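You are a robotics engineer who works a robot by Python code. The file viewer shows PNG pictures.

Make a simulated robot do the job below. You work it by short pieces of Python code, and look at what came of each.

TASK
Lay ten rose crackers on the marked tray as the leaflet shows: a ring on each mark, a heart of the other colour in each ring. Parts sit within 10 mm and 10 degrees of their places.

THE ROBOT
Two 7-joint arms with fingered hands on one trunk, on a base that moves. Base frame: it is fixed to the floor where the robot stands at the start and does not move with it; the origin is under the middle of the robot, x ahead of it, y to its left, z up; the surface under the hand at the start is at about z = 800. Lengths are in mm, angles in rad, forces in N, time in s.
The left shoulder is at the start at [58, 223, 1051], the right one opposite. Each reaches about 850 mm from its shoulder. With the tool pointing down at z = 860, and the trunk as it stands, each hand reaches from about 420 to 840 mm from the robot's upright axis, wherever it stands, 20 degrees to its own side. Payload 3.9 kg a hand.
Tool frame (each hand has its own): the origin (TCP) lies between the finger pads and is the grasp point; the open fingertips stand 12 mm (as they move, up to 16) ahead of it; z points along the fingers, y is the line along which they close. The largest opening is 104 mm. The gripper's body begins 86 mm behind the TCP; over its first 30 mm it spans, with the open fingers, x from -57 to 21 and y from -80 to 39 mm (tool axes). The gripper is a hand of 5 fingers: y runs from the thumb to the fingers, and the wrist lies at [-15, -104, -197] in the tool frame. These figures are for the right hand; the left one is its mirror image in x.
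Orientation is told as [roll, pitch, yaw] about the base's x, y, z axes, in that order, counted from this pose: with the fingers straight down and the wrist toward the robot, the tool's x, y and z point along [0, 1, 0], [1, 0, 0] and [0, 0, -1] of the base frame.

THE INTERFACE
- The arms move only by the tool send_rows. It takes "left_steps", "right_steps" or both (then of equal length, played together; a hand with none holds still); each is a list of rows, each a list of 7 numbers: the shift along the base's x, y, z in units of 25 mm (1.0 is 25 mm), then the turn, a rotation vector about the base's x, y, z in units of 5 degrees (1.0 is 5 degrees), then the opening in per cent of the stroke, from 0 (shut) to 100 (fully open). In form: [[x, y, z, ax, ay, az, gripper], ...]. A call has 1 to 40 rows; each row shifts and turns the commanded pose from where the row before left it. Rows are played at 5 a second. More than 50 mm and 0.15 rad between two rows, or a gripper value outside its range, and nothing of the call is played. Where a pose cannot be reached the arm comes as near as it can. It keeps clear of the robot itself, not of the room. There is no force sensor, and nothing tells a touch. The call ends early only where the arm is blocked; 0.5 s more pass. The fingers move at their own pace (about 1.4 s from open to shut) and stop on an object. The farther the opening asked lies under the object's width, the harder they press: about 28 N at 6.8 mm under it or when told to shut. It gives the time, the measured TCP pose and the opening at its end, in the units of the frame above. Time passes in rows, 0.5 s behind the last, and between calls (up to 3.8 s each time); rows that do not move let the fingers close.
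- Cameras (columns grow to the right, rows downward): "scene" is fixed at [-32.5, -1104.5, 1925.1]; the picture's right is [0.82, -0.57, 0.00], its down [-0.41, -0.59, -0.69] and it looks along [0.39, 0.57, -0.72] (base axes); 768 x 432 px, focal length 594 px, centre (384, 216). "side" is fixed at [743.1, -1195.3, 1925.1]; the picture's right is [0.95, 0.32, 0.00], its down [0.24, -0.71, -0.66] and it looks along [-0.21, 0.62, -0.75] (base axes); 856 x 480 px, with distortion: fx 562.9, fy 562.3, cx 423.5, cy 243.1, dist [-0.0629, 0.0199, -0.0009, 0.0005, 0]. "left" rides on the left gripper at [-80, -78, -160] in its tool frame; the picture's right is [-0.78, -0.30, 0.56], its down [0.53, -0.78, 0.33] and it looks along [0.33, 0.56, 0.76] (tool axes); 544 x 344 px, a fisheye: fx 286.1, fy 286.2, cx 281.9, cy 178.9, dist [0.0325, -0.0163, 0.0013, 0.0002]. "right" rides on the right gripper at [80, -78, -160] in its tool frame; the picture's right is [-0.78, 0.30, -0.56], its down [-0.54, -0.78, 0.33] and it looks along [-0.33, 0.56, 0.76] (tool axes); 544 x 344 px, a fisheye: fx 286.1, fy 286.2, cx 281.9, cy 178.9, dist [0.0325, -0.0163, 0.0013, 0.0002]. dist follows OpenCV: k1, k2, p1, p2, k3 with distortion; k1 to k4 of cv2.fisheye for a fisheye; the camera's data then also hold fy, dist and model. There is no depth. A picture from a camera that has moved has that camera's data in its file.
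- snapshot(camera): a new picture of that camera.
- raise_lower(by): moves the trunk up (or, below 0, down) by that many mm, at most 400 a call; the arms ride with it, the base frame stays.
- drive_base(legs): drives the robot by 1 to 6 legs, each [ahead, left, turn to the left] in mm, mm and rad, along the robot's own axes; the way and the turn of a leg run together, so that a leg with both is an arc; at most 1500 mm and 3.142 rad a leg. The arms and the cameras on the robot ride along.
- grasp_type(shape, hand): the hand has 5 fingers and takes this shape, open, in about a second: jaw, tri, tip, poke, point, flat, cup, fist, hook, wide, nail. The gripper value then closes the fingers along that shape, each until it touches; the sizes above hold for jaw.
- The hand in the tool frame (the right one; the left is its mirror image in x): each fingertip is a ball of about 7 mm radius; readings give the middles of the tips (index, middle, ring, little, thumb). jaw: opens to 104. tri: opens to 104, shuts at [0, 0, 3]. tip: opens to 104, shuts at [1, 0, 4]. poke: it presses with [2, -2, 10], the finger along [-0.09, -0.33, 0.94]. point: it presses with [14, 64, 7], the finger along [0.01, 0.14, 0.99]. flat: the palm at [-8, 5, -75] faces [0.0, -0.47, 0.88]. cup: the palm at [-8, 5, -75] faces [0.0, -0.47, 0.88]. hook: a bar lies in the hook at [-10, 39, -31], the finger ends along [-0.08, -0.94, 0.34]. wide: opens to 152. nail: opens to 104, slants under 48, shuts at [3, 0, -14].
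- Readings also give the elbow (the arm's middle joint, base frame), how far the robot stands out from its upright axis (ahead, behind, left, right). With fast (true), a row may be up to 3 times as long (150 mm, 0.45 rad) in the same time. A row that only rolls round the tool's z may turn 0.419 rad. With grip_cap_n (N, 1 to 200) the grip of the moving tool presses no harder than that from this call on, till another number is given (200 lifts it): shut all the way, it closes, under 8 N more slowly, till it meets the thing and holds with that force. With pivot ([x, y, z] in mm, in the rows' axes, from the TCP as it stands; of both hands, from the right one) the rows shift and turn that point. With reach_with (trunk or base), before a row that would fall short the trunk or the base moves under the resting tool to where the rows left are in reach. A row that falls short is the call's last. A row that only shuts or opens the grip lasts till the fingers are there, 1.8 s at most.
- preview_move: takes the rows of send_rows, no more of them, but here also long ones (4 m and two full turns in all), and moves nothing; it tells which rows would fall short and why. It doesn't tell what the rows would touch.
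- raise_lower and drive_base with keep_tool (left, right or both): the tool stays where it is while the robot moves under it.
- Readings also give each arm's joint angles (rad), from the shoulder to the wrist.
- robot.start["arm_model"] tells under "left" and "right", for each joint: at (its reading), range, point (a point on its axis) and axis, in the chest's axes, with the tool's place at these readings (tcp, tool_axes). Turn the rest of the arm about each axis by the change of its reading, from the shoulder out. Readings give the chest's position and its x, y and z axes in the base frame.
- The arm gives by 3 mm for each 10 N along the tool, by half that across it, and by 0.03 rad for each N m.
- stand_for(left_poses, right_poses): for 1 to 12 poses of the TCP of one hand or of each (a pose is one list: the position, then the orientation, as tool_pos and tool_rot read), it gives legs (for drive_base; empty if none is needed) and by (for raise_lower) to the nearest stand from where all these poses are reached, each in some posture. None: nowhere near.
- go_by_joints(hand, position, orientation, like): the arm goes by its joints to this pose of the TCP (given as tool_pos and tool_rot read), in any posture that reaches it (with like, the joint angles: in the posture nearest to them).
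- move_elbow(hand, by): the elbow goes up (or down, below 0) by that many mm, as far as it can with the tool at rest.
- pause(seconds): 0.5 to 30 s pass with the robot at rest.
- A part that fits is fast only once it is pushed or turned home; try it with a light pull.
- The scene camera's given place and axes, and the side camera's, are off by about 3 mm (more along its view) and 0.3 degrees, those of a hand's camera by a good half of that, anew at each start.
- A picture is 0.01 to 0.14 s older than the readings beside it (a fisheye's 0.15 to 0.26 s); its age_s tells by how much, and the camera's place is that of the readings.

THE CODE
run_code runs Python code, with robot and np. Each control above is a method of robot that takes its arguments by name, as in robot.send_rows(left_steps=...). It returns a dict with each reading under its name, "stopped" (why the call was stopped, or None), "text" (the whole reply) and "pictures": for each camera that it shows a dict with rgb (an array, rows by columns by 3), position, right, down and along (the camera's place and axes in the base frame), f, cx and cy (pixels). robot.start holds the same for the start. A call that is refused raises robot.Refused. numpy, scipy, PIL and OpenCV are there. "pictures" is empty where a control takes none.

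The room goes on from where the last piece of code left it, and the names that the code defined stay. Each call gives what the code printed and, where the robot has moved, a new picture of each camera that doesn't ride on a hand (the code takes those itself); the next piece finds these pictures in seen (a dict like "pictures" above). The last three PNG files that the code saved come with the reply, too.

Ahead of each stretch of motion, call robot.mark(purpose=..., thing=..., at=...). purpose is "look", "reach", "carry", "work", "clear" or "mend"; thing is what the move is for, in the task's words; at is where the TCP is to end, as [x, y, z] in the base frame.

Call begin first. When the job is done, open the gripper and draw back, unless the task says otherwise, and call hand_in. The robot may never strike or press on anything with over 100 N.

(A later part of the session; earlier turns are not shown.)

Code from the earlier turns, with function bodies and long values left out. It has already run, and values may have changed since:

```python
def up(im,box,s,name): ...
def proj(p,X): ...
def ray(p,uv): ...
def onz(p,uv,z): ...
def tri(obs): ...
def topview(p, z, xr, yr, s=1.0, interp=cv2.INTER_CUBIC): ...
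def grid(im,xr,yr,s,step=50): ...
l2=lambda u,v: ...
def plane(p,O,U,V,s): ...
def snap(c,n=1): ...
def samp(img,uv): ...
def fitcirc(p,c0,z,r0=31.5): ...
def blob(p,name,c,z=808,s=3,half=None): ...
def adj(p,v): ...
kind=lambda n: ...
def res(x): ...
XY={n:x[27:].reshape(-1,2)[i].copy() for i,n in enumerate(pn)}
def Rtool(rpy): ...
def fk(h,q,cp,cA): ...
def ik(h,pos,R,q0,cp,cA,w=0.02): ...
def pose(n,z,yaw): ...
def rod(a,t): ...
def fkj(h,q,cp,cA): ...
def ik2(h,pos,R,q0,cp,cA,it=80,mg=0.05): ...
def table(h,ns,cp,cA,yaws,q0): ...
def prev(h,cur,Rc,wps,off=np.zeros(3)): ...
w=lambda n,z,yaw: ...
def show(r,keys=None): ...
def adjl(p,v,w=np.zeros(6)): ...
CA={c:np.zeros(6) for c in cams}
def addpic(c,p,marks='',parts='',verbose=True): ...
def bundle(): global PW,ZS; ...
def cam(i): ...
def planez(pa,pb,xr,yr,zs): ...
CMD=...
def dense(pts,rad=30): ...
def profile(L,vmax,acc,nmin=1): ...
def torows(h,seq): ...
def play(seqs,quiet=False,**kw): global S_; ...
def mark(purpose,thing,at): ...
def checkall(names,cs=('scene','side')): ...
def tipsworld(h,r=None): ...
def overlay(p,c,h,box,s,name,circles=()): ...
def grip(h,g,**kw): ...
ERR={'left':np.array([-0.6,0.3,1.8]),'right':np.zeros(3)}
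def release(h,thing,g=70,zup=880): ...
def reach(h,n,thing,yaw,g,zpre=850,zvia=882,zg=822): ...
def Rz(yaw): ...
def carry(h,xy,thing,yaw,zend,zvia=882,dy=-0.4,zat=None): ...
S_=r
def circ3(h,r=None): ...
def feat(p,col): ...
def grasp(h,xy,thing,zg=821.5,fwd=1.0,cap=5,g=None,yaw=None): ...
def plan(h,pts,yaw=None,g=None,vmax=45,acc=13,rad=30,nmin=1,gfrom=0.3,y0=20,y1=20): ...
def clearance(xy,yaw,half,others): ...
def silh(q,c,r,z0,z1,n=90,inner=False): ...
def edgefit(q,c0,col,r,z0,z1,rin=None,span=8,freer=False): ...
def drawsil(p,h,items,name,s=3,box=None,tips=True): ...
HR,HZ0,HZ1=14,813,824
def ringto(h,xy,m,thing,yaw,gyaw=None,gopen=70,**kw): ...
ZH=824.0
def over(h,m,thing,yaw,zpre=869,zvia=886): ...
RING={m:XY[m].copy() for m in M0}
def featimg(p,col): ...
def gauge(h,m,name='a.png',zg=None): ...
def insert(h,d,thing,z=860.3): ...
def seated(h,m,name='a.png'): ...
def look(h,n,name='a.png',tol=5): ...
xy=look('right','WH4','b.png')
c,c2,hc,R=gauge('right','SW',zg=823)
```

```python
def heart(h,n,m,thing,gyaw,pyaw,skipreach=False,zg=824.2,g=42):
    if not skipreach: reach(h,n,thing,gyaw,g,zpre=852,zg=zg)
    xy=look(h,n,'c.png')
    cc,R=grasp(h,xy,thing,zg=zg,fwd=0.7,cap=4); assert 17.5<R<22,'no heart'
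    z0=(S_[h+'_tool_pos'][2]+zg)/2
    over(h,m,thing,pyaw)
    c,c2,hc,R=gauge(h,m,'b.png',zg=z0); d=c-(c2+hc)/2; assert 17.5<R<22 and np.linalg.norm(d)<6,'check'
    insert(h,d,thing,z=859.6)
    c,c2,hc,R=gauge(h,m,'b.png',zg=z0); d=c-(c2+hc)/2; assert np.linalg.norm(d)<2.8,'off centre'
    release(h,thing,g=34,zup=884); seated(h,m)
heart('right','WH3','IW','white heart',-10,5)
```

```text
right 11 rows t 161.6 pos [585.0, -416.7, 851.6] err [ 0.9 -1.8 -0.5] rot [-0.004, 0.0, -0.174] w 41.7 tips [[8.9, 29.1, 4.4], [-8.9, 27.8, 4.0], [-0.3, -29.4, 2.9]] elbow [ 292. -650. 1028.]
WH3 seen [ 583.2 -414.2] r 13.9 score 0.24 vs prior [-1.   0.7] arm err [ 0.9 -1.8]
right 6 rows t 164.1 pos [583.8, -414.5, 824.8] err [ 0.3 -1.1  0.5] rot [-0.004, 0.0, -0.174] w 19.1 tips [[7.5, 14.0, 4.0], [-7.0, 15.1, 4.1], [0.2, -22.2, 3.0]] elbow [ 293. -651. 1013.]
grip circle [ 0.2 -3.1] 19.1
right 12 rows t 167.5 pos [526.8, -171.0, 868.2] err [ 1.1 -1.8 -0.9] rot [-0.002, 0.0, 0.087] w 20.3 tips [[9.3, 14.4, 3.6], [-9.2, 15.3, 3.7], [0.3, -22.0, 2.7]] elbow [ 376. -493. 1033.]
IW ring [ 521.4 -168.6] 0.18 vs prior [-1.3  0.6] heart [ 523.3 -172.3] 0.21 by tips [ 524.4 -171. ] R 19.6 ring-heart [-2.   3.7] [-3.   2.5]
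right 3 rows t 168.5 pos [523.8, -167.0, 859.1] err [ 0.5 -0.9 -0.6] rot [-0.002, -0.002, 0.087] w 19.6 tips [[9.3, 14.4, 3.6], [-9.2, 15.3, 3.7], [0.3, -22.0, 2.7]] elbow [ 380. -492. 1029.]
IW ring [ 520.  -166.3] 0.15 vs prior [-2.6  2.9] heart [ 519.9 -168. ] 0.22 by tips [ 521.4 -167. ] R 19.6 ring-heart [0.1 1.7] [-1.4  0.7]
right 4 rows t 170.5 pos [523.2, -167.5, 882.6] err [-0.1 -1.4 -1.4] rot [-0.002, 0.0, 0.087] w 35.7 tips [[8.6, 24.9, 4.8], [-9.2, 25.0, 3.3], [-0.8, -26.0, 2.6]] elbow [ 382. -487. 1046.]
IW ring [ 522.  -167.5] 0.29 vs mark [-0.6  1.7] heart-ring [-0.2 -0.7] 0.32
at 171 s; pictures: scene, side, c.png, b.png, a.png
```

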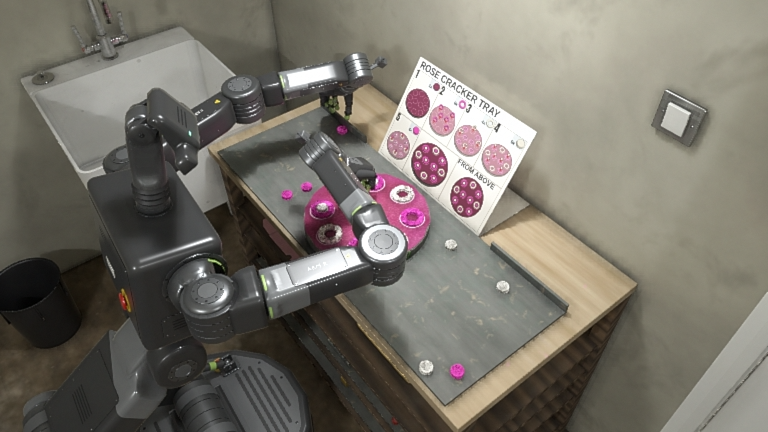

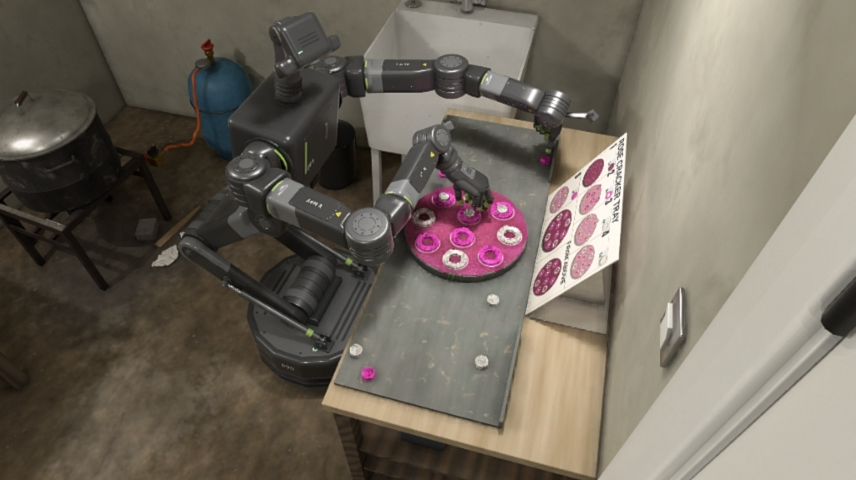

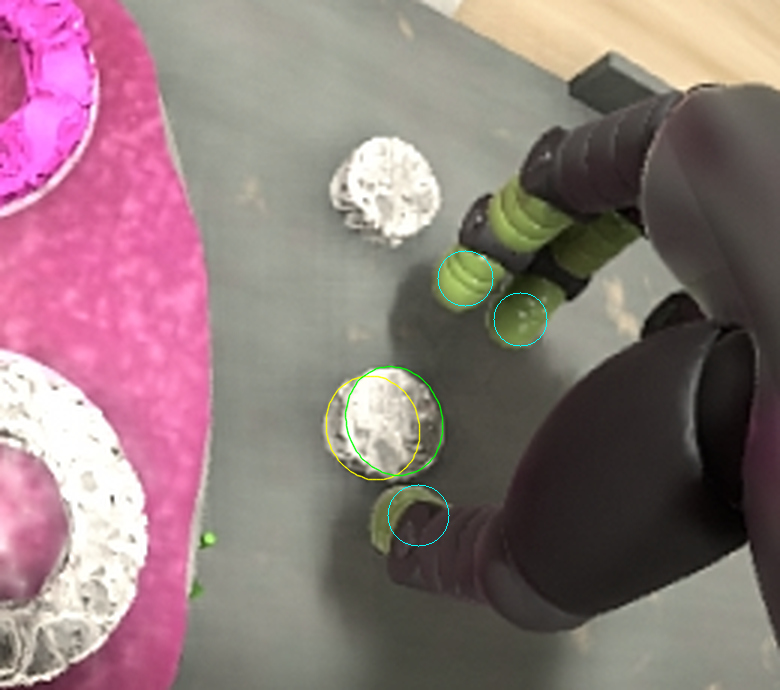

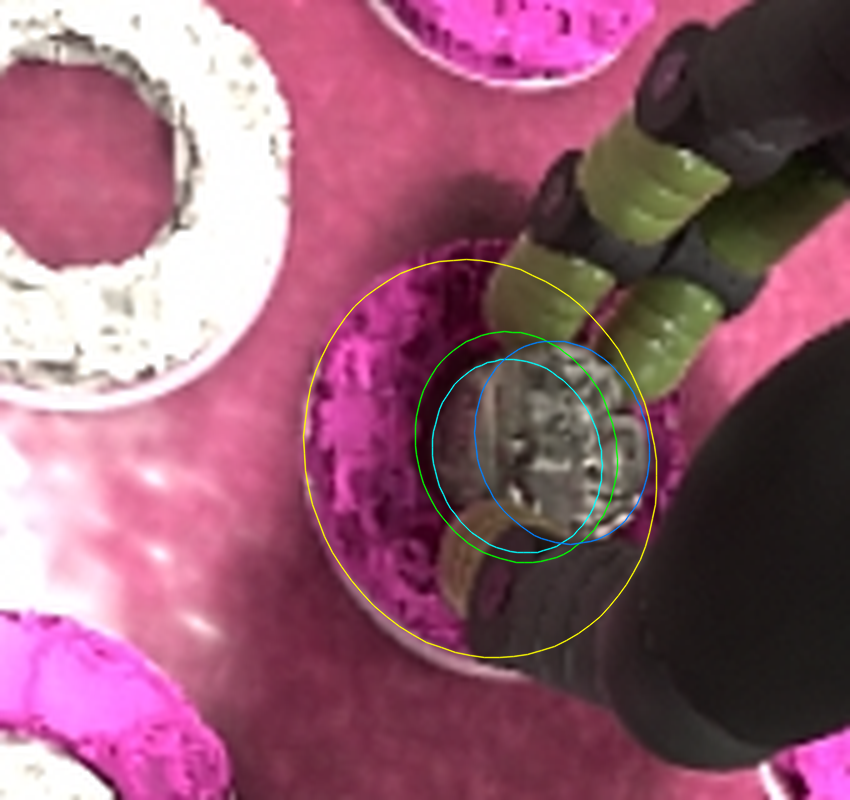

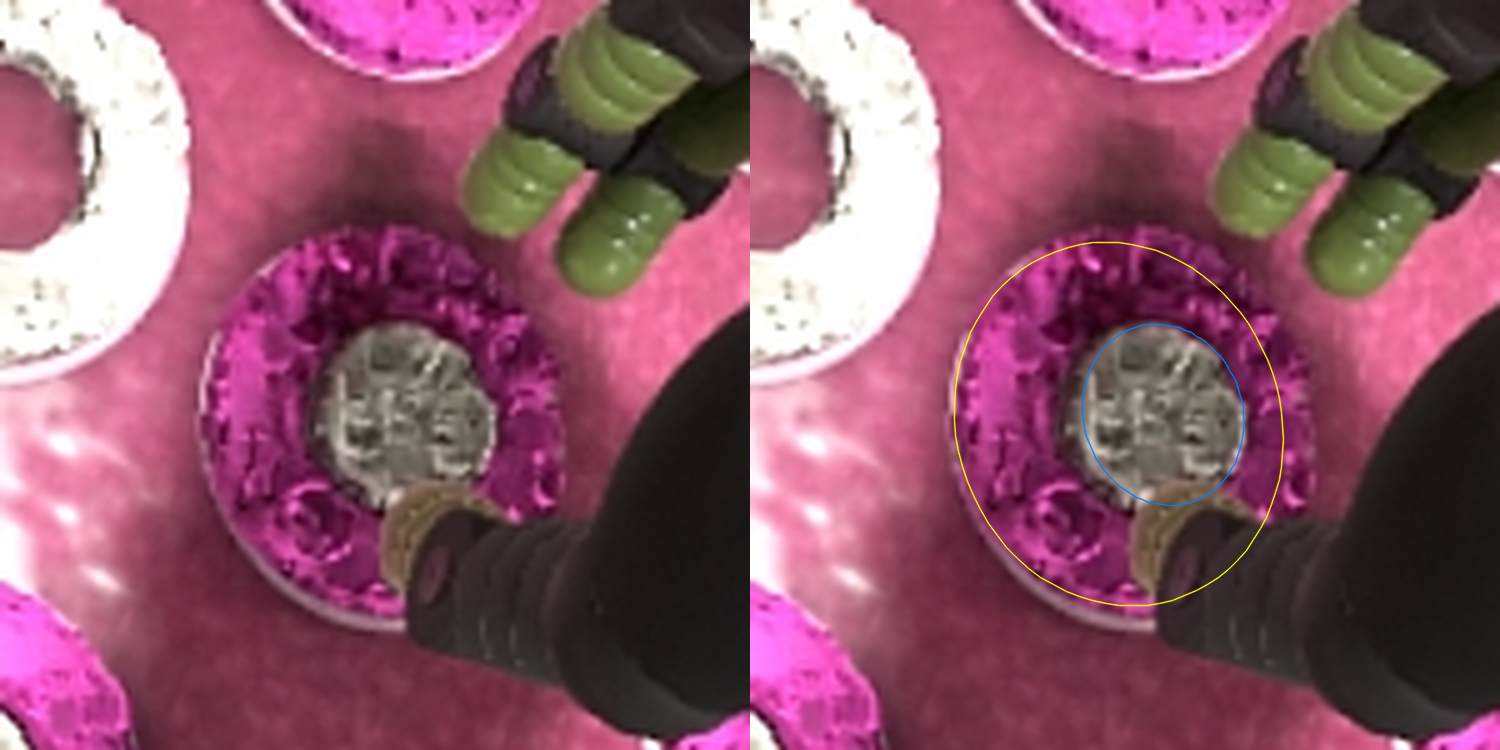

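```python
ERR['right']=np.array([0.3,-0.7,-0.3])
heart('right','WH2','NE','white heart',-10,-5)
```

```text
right 10 rows t 173.6 pos [648.4, -398.9, 852.6] err [-0.1 -0.4  0.3] rot [-0.001, 0.001, -0.175] w 41.5 tips [[8.4, 29.6, 4.4], [-8.0, 28.6, 4.0], [-0.4, -29.1, 2.8]] elbow [ 330. -612. 1024.]
WH2 seen [ 648.1 -398.1] r 13.9 score 0.29 vs prior [-0.8  1. ] arm err [-0.4  0.3]
right 6 rows t 176.0 pos [648.6, -398.2, 823.1] err [-0.3 -0.3 -1.4] rot [-0.001, 0.001, -0.175] w 19.2 tips [[9.4, 13.9, 3.8], [-8.1, 17.3, 3.3], [-0.2, -23.0, 4.3]] elbow [ 329. -611. 1016.]
grip circle [ 0.2 -2.7] 20.3
right 9 rows t 178.8 pos [613.5, -287.6, 867.5] err [ 0.  -0.4 -1.8] rot [0.001, 0.001, -0.087] w 18.4 tips [[9.4, 13.9, 3.8], [-8.1, 17.3, 3.3], [-0.4, -22.5, 4.1]] elbow [ 359. -556. 1033.]
NE ring [ 610.1 -289.3] 0.18 vs prior [-1.  -1.8] heart [ 609.6 -288.5] 0.21 by tips [ 611.1 -287.3] R 20.1 ring-heart [ 0.5 -0.8] [-0.9 -2. ]
right 3 rows t 179.7 pos [611.6, -290.1, 859.6] err [-1.6 -1.5 -0.3] rot [0.001, 0.001, -0.087] w 18.4 tips [[9.4, 13.9, 3.8], [-8.1, 17.3, 3.3], [-0.1, -21.2, 3.6]] elbow [ 358. -560. 1027.]
NE ring [ 608.1 -286.5] 0.17 vs prior [-3.  1.] heart [ 608.  -288.8] 0.21 by tips [ 609.9 -289.7] R 19.4 ring-heart [0.1 2.3] [-1.8  3.2]
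Traceback (most recent call last):
  File "code47", line 3, in <module>
    heart('right','WH2','NE','white heart',-10,-5)
    ~~~~~^^^^^^^^^^^^^^^^^^^^^^^^^^^^^^^^^^^^^^^^^
  File "code46", line 10, in heart
    c,c2,hc,R=gauge(h,m,'b.png',zg=z0); d=c-(c2+hc)/2; assert np.linalg.norm(d)<2.8,'off centre'
                                                              ^^^^^^^^^^^^^^^^^^^^^
AssertionError: off centre
at 180 s; pictures: scene, side, c.png, b.png
```

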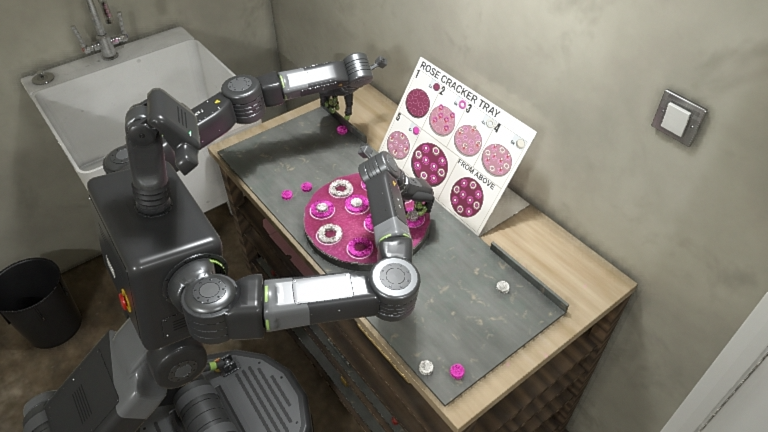

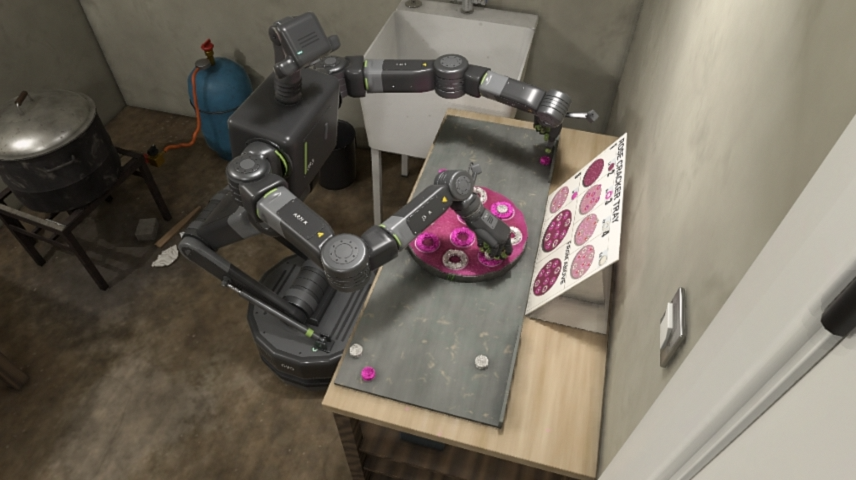

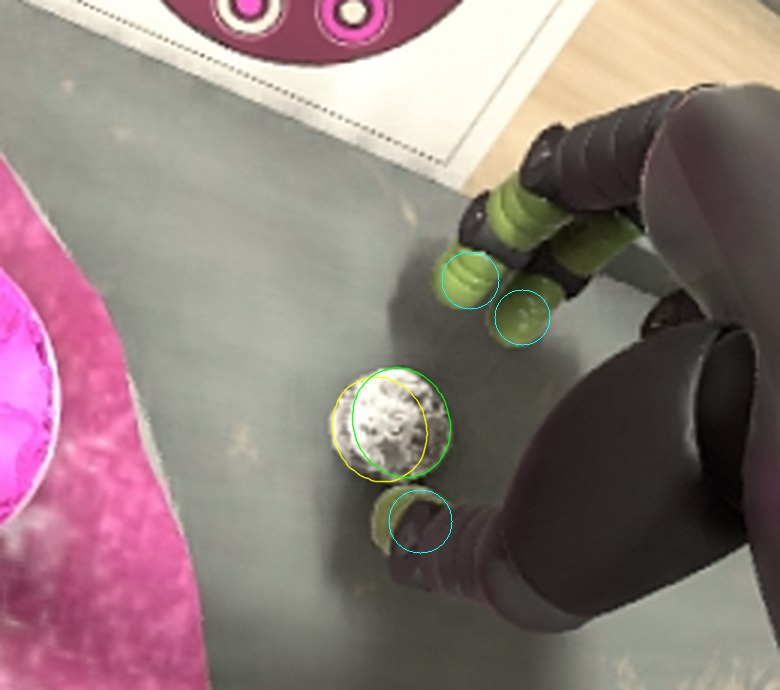

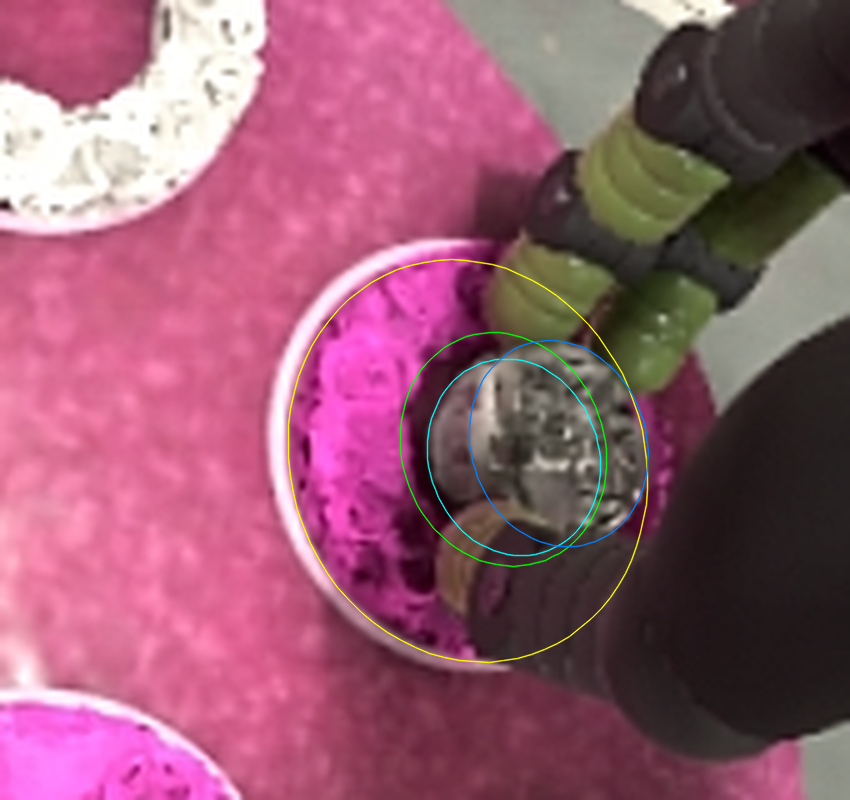

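```python
def release(h,thing,g=70,zup=880,d=None):
    c=CMD[h]; p0=c['p'].copy(); pre=[]
    if d is not None:
        p0[:2]+=d; pre=[(p0,c['yaw'],0),(p0,c['yaw'],0)]
    t=np.r_[p0[:2],zup]; mark('clear',thing,t)
    up_=[(a+np.r_[(p0-c['p'])[:2],0],b,g) for a,b,_ in plan(h,[np.r_[c['p'][:2],zup]],vmax=20,acc=9)]
    return play({h:pre+[(p0,c['yaw'],g)]+up_})
release('right','white heart',g=34,zup=884,d=np.array([-0.2,1.3]))
seated('right','NE')
```

```text
right 6 rows t 182.0 pos [613.4, -290.1, 883.7] err [ 0.4 -2.8 -0.3] rot [0.001, 0.001, -0.087] w 35.4 tips [[9.1, 25.0, 4.1], [-9.7, 24.7, 4.1], [-0.6, -25.9, 3.2]] elbow [ 360. -560. 1044.]
NE ring [ 611.6 -290.6] 0.28 vs mark [ 0.6 -3.1] heart-ring [ 0.8 -0.7] 0.32
at 182 s; pictures: scene, side, a.png
```

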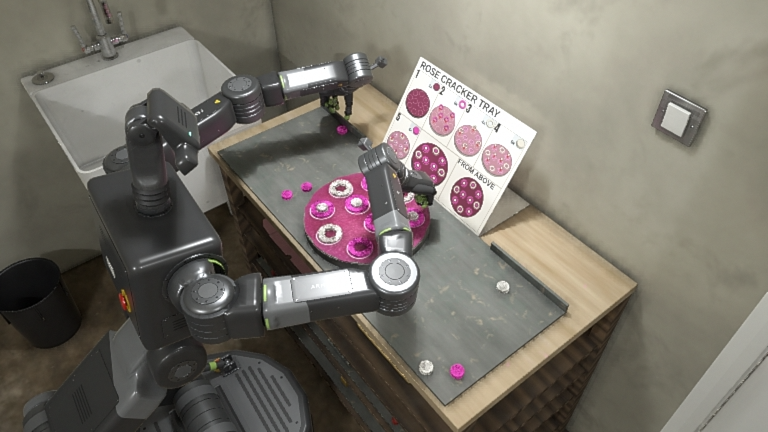

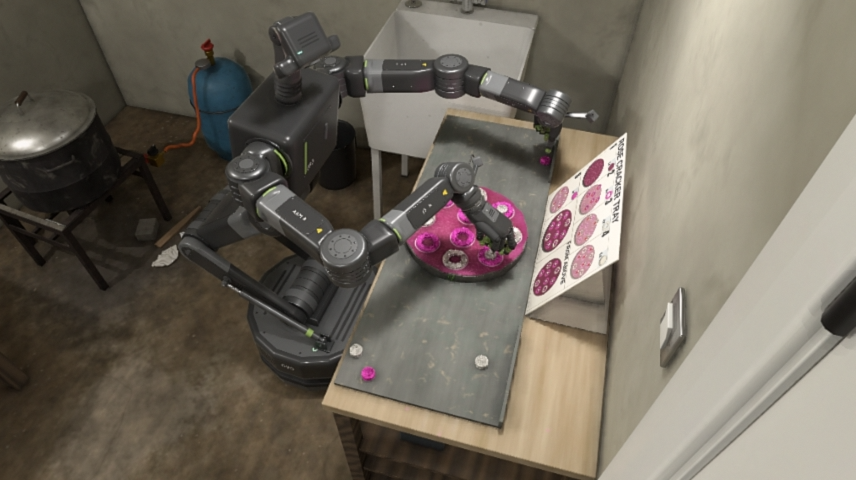

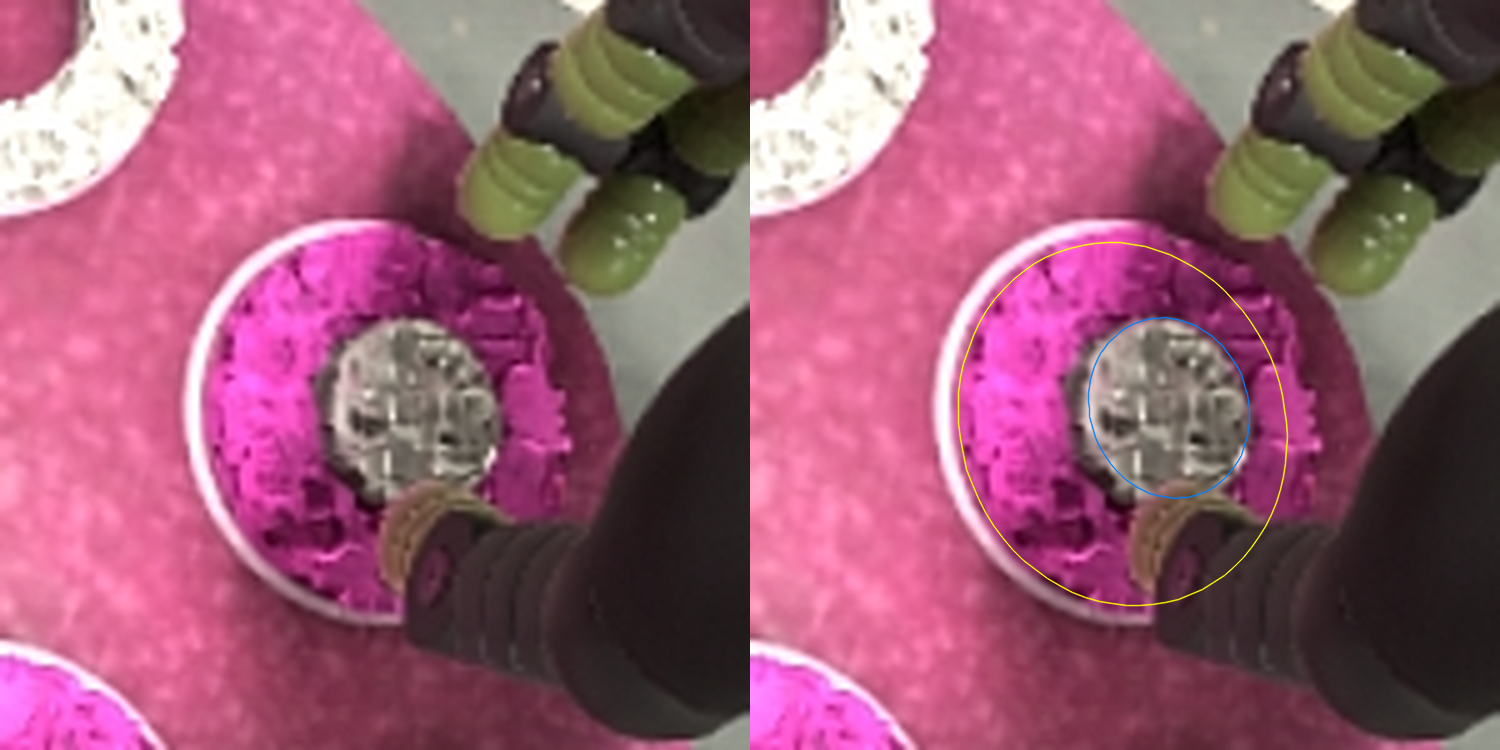

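```python
def heart(h,n,m,thing,gyaw,pyaw,skipreach=False,zg=824.2,g=42,xy=None):
    if not skipreach: reach(h,n,thing,gyaw,g,zpre=852,zg=zg)
    if xy is None: xy=look(h,n,'c.png')
    cc,R=grasp(h,xy,thing,zg=zg,fwd=0.7,cap=4); assert 17.5<R<22,'no heart'
    z0=(S_[h+'_tool_pos'][2]+zg)/2
    over(h,m,thing,pyaw)
    bias=(Rz(pyaw)@[-0.6 if h=='right' else 0.4,0.5,0])[:2]
    c,c2,hc,R=gauge(h,m,'b.png',zg=z0); d=c+bias-(c2+hc)/2; assert 17.5<R<22 and np.linalg.norm(d)<6,'check'
    insert(h,d,thing,z=859.6)
    c,c2,hc,R=gauge(h,m,'b.png',zg=z0); d=c+bias-(c2+hc)/2; print('left over',np.round(d,1)); assert np.linalg.norm(d)<2.6,'off centre'
    release(h,thing,g=34,zup=884); seated(h,m)
heart('right','WH5','IE','white heart',-15,0)
```

```text
right 10 rows t 185.1 pos [664.6, -569.5, 850.1] err [-0.5 -1.7 -2.2] rot [-0.001, 0.005, -0.263] w 42.3 tips [[8.7, 29.0, 3.5], [-9.4, 28.8, 4.1], [0.4, -30.0, 2.9]] elbow [ 278. -670. 1029.]
WH5 seen [ 666.1 -565. ] r 13.7 score 0.34 vs prior [0.7 3.5] arm err [-0.8 -1. ]
right 6 rows t 187.5 pos [667.5, -564.9, 822.9] err [ 0.7 -0.3 -1.6] rot [-0.001, 0.005, -0.263] w 18.5 tips [[8.8, 11.8, 5.0], [-8.9, 17.6, 4.8], [-0.1, -21.3, 3.2]] elbow [ 278. -667. 1017.]
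grip circle [-0.1 -2.2] 19.1
right 14 rows t 191.6 pos [529.3, -251.3, 867.4] err [ 0.5 -1.1 -1.9] rot [0.002, 0.0, -0.003] w 19.2 tips [[8.8, 11.8, 5.0], [-9.5, 17.9, 3.7], [0.4, -20.0, 3.2]] elbow [ 358. -559. 1034.]
IE ring [ 525.9 -250.6] 0.18 vs prior [-1.   0.4] heart [ 527.4 -255. ] 0.18 by tips [ 527.9 -251.3] R 18.6 ring-heart [-1.5  4.4] [-2.   0.7]
right 3 rows t 192.5 pos [527.8, -250.4, 859.0] err [ 0.2 -2.1 -0.9] rot [0.002, -0.001, -0.003] w 19.7 tips [[8.8, 11.8, 5.0], [-9.5, 17.9, 3.7], [0.4, -20.0, 3.2]] elbow [ 356. -558. 1028.]
IE ring [ 524.3 -248.7] 0.13 vs prior [-2.6  2.3] heart [ 524.8 -252. ] 0.19 by tips [ 526.4 -250.4] R 18.6 ring-heart [-0.5  3.2] [-2.1  1.6]
left over [-0.8  1.8]
right 4 rows t 194.5 pos [528.8, -250.7, 882.3] err [ 1.2 -2.4 -1.7] rot [0.002, -0.001, -0.003] w 36.7 tips [[10.0, 24.3, 3.6], [-8.4, 24.9, 3.8], [0.3, -25.8, 3.0]] elbow [ 359. -557. 1041.]
IE ring [ 527.  -252.5] 0.3 vs mark [ 0.1 -1.5] heart-ring [ 0.3 -1.8] 0.31
at 194 s; pictures: scene, side, c.png, b.png, a.png
```

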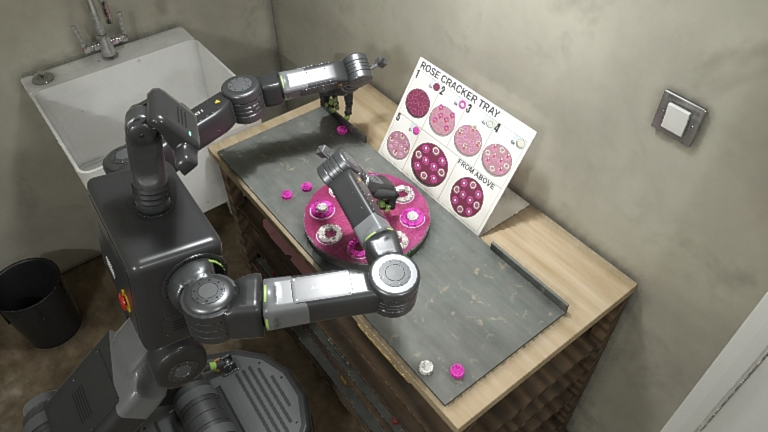

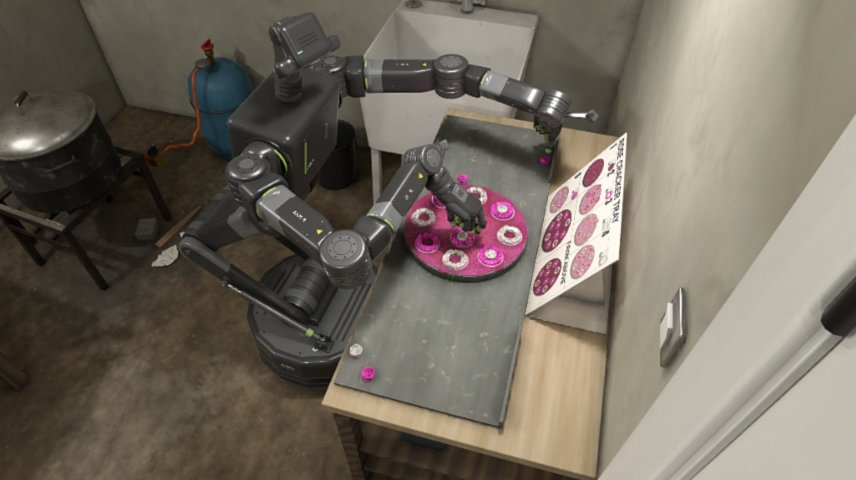

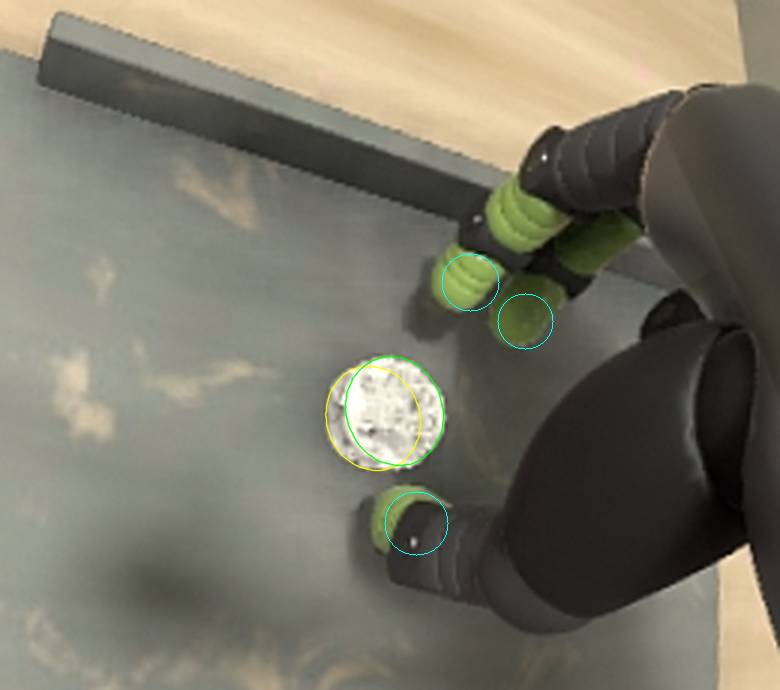

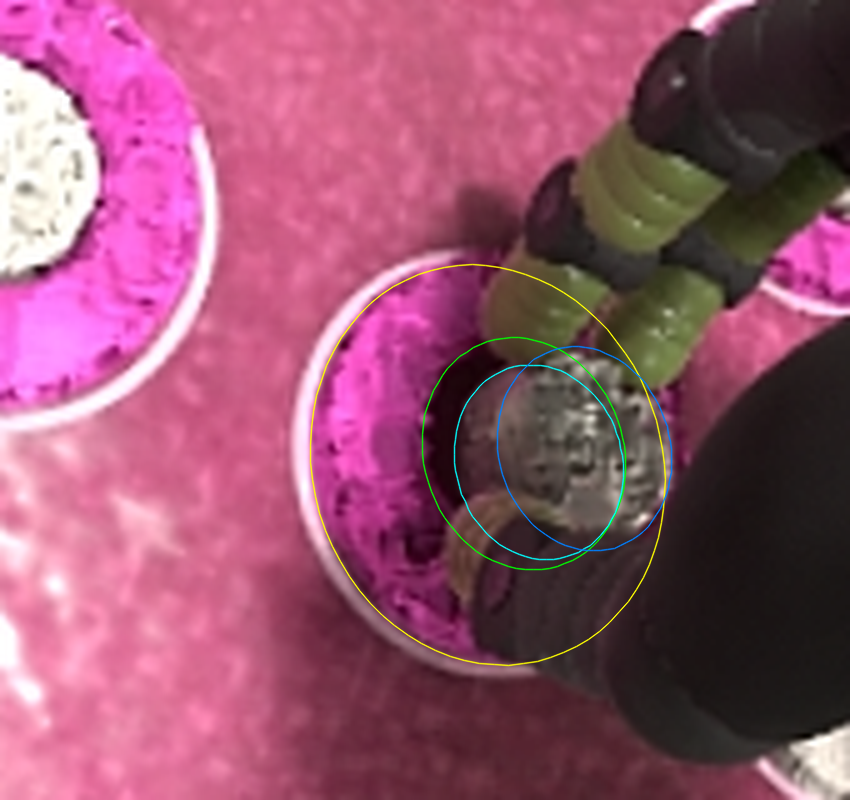

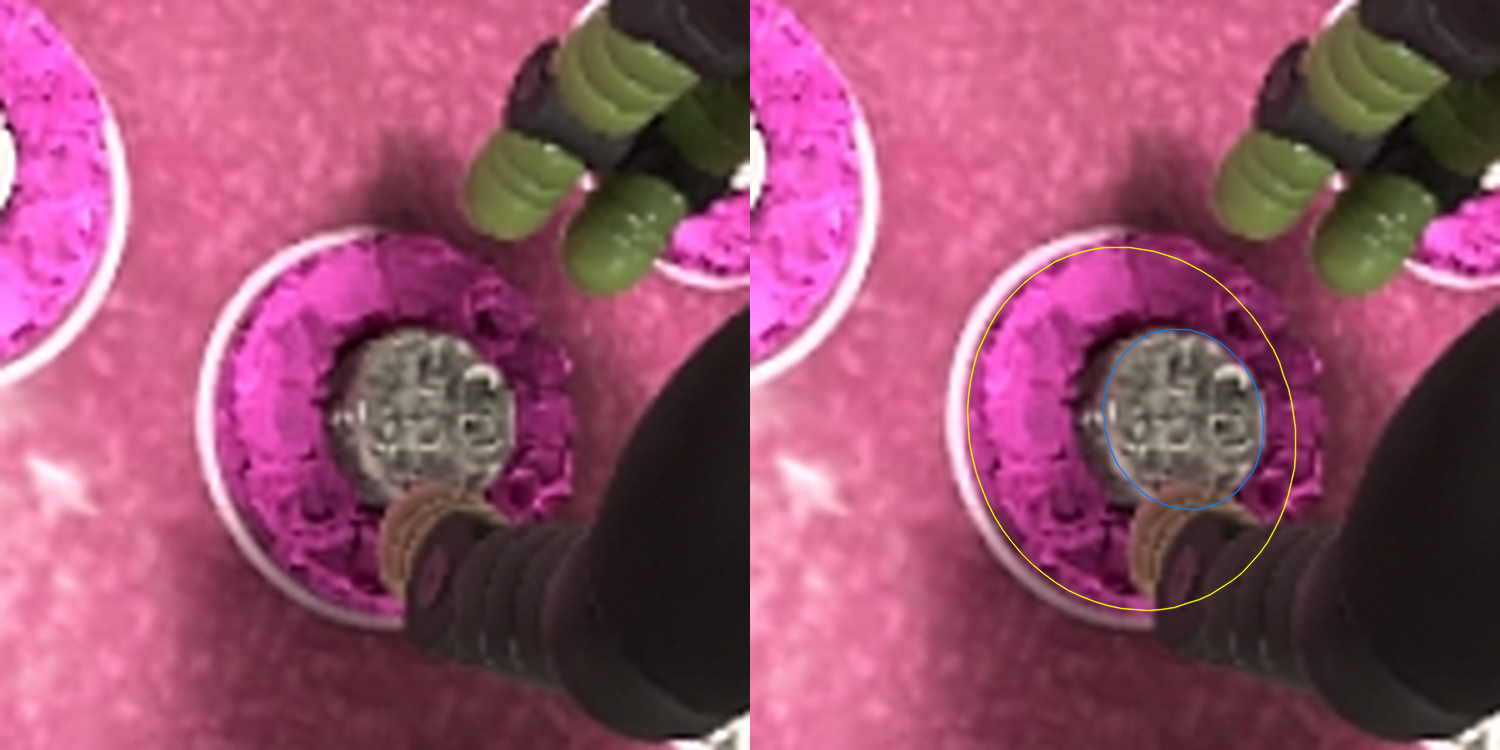

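```python
ERR['right']=np.array([0.3,-0.9,-0.9])
_look=look
def look(h,n,name='a.png',tol=5):
    xy=_look(h,n,name,tol); return xy+(Rz(CMD[h]['yaw'])@[-1.3 if h=='right' else 0.5,0.3,0])[:2]
def heart(h,n,m,thing,gyaw,pyaw,skipreach=False,zg=824.2,g=42,xy=None):
    if not skipreach: reach(h,n,thing,gyaw,g,zpre=852,zg=zg)
    if xy is None: xy=look(h,n,'c.png')
    cc,R=grasp(h,xy,thing,zg=zg,fwd=0.7,cap=4); assert 17.5<R<22,'no heart'
    z0=(S_[h+'_tool_pos'][2]+zg)/2
    over(h,m,thing,pyaw)
    bias=(Rz(pyaw)@[-0.5 if h=='right' else 0.4,0.4,0])[:2]
    c,c2,hc,R=gauge(h,m,'b.png',zg=z0); d=c+bias-(.7*c2+.3*hc); assert 17.5<R<22 and np.linalg.norm(d)<6,'check'
    insert(h,d,thing,z=859.6)
    c,c2,hc,R=gauge(h,m,'b.png',zg=z0); d=c+bias-(.7*c2+.3*hc); print('left over',np.round(d,1)); assert np.linalg.norm(d)<2.6,'off centre'
    release(h,thing,g=34,zup=884); seated(h,m)
print(prev('right',CMD['right']['p'],Rz(0),[w('WH6',882,5),w('WH6',823,5),w('SE',860,5),w('PH4',823,0),w('E',860,0)]))
heart('right','WH6','SE','white heart',5,5)
```

```text
every row is in reach
right fingertips at the last pose, as now bent (base frame): [[556.0, -318.0, 855.0], [556.0, -336.0, 855.0], [524.0, -352.0, 914.0], [523.0, -363.0, 921.0], [505.0, -327.0, 856.0]]
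right 13 rows t 198.1 pos [391.9, -633.1, 852.0] err [ 0.8 -1.9 -0.9] rot [0.0, 0.0, 0.086] w 43.2 tips [[8.7, 28.1, 3.3], [-9.2, 29.1, 3.3], [0.0, -30.3, 3.0]] elbow [  -3. -746. 1064.]
WH6 seen [ 394.1 -630. ] r 13.9 score 0.28 vs prior [2.7 2.1] arm err [ 0.5 -1. ]
right 6 rows t 200.6 pos [394.8, -631.4, 823.5] err [ 0.8 -1.3 -1.6] rot [0.002, -0.002, 0.086] w 22.3 tips [[9.6, 13.4, 3.9], [-9.1, 18.5, 4.2], [-0.2, -23.2, 2.8]] elbow [   6. -750. 1064.]
grip circle [ 0.  -2.5] 20.7
right 14 rows t 204.5 pos [449.8, -296.1, 869.0] err [ 0.5 -0.9 -0.9] rot [0.0, -0.002, 0.086] w 19.7 tips [[9.6, 13.4, 3.9], [-9.0, 18.0, 3.9], [-0.7, -20.0, 3.3]] elbow [ 319. -624. 1032.]
SE ring [ 446.  -296.7] 0.17 vs prior [-1.1 -0.4] heart [ 447.4 -296.8] 0.18 by tips [ 448.9 -296.4] R 19.1 ring-heart [-1.3  0.1] [-2.8 -0.4]
right 3 rows t 205.4 pos [448.9, -297.0, 859.3] err [ 0.9 -1.3 -1.2] rot [0.0, -0.002, 0.086] w 19.7 tips [[9.6, 13.4, 3.9], [-9.0, 18.0, 3.9], [-0.7, -20.0, 3.3]] elbow [ 322. -622. 1026.]
SE ring [ 445.2 -296.7] 0.17 vs prior [-1.9 -0.4] heart [ 447.  -299.2] 0.19 by tips [ 448.  -297.3] R 19.1 ring-heart [-1.8  2.5] [-2.8  0.6]
left over [-1.7  1.4]
right 4 rows t 207.4 pos [448.0, -298.0, 884.5] err [-0.  -2.3  0.5] rot [0.0, -0.002, 0.086] w 34.4 tips [[8.8, 23.8, 3.8], [-8.0, 24.4, 4.0], [0.1, -26.7, 2.6]] elbow [ 320. -621. 1038.]
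SE ring [ 448.5 -298.8] 0.28 vs mark [ 1.4 -2.5] heart-ring [ 1.2 -2.1] 0.29
at 207 s; pictures: scene, side, c.png, b.png, a.png
```

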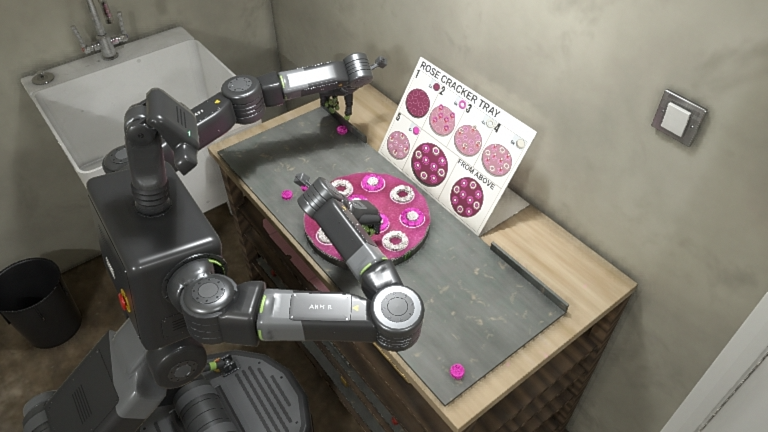

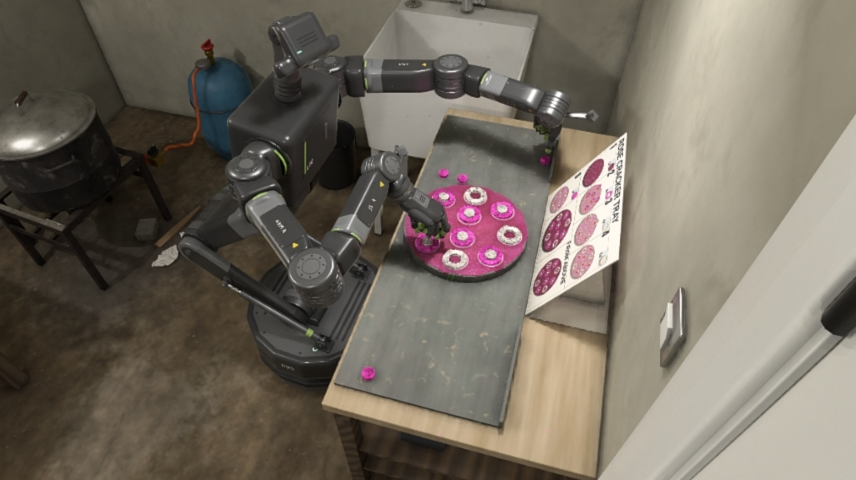

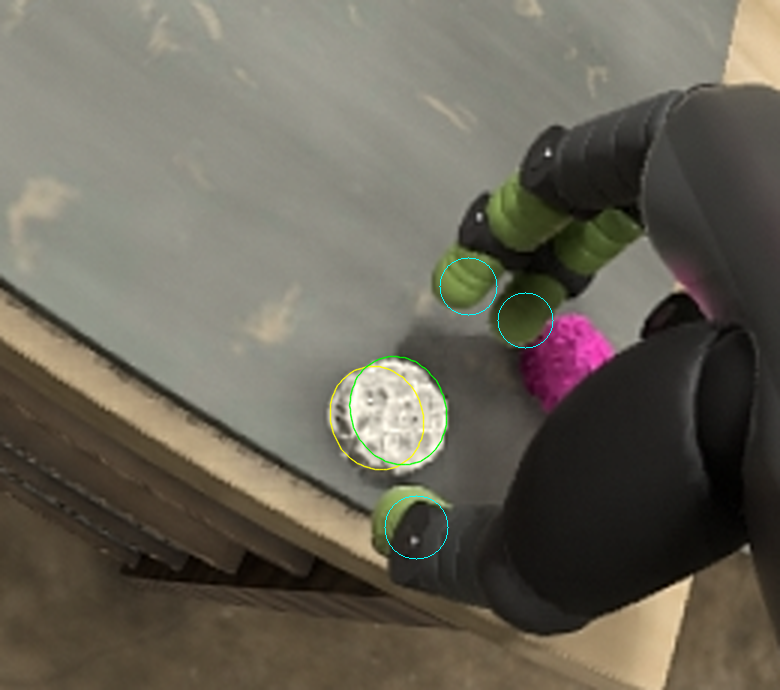

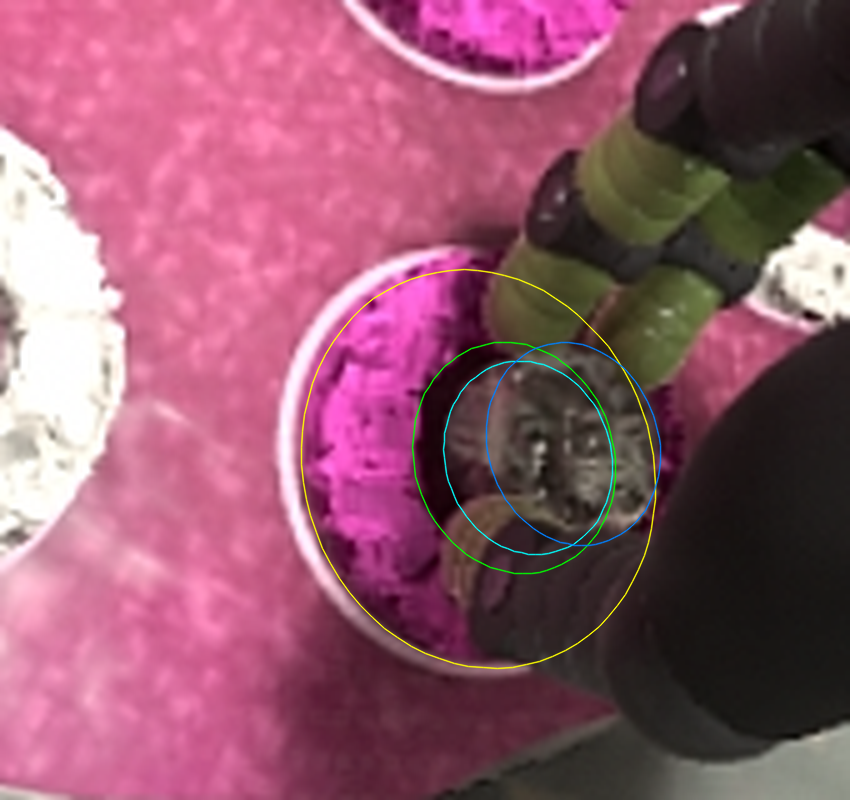

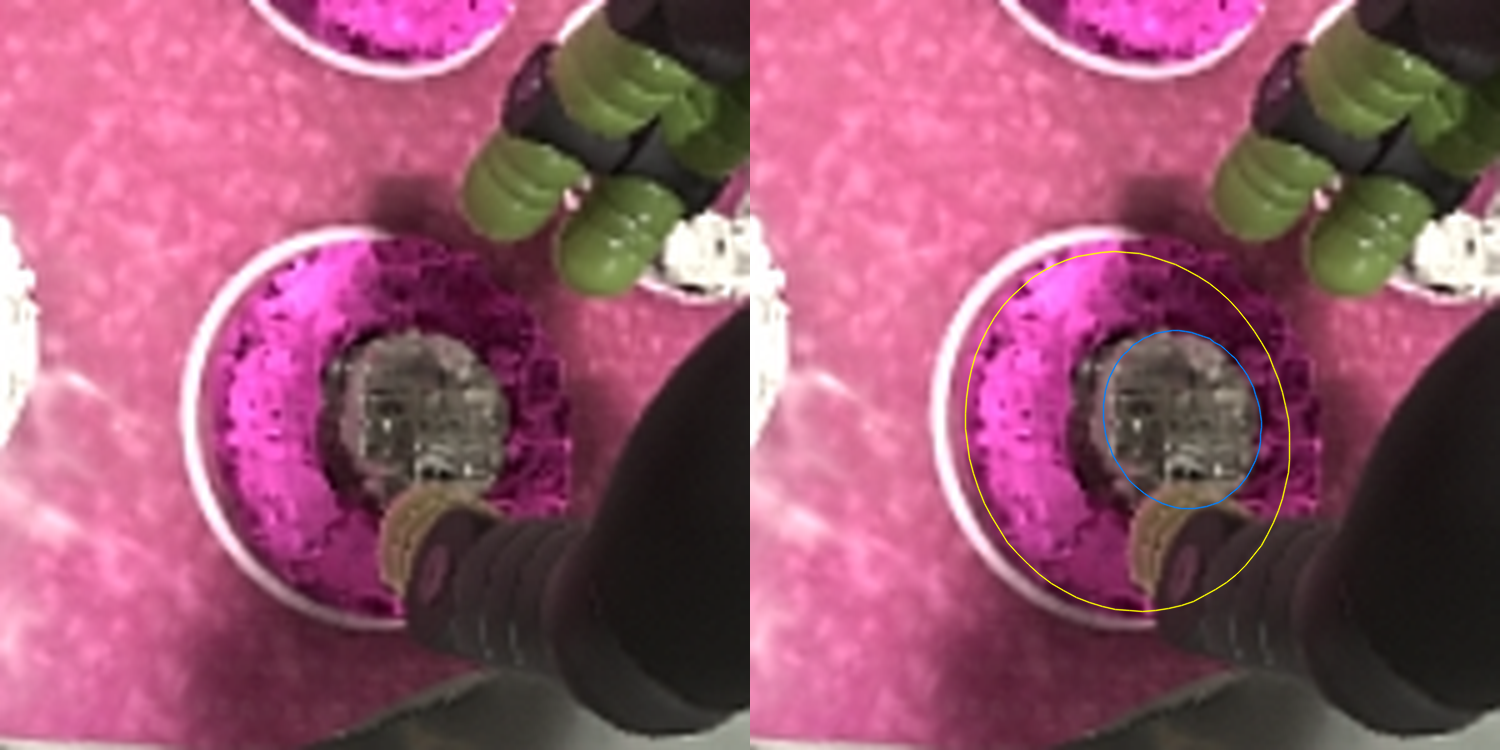

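```python
reach('right','PH4','pink heart',-5,42,zpre=852,zg=824.2)
xy=look('right','PH4','c.png')
cc,R=grasp('right',xy,'pink heart',zg=824.2,fwd=0.7,cap=4); assert 17.5<R<22
z0=(S_['right_tool_pos'][2]+824.2)/2
RING['E']=XY['E']+[-0.5,-1.5]
over('right','E','pink heart',0)
c,c2,hc,R=gauge('right','E','b.png',zg=z0)
```

```text
right 12 rows t 211.0 pos [439.5, -677.1, 852.4] err [ 0.9 -0.7 -0.5] rot [0.001, 0.002, -0.088] w 41.4 tips [[8.9, 28.9, 4.4], [-7.1, 29.5, 4.2], [-0.9, -29.9, 2.4]] elbow [  37. -750. 1059.]
PH4 seen [ 440.  -677.4] r 14.2 score 0.36 vs prior [ 1.1 -0.2] arm err [0.6 0.2]
right 6 rows t 213.5 pos [440.6, -678.0, 825.0] err [ 0.6 -0.  -0.1] rot [0.001, 0.002, -0.088] w 21.7 tips [[8.5, 17.7, 4.2], [-8.9, 18.3, 3.8], [-0.2, -19.9, 3.1]] elbow [  42. -754. 1059.]
grip circle [-0.2  0. ] 19.9
right 15 rows t 217.7 pos [530.3, -327.8, 869.4] err [ 0.4 -1.5 -0.5] rot [-0.002, -0.006, 0.0] w 22.8 tips [[8.5, 17.7, 4.2], [-8.9, 18.3, 3.8], [-0.2, -19.9, 3.1]] elbow [ 314. -624. 1028.]
E ring [ 529.4 -328.9] 0.15 vs prior [-0.9 -1.5] heart [ 528.  -325.2] 0.32 by tips [ 530.3 -328. ] R 19.9 ring-heart [ 1.4 -3.7] [-1.  -0.9]
at 218 s; pictures: scene, side, c.png, b.png
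```

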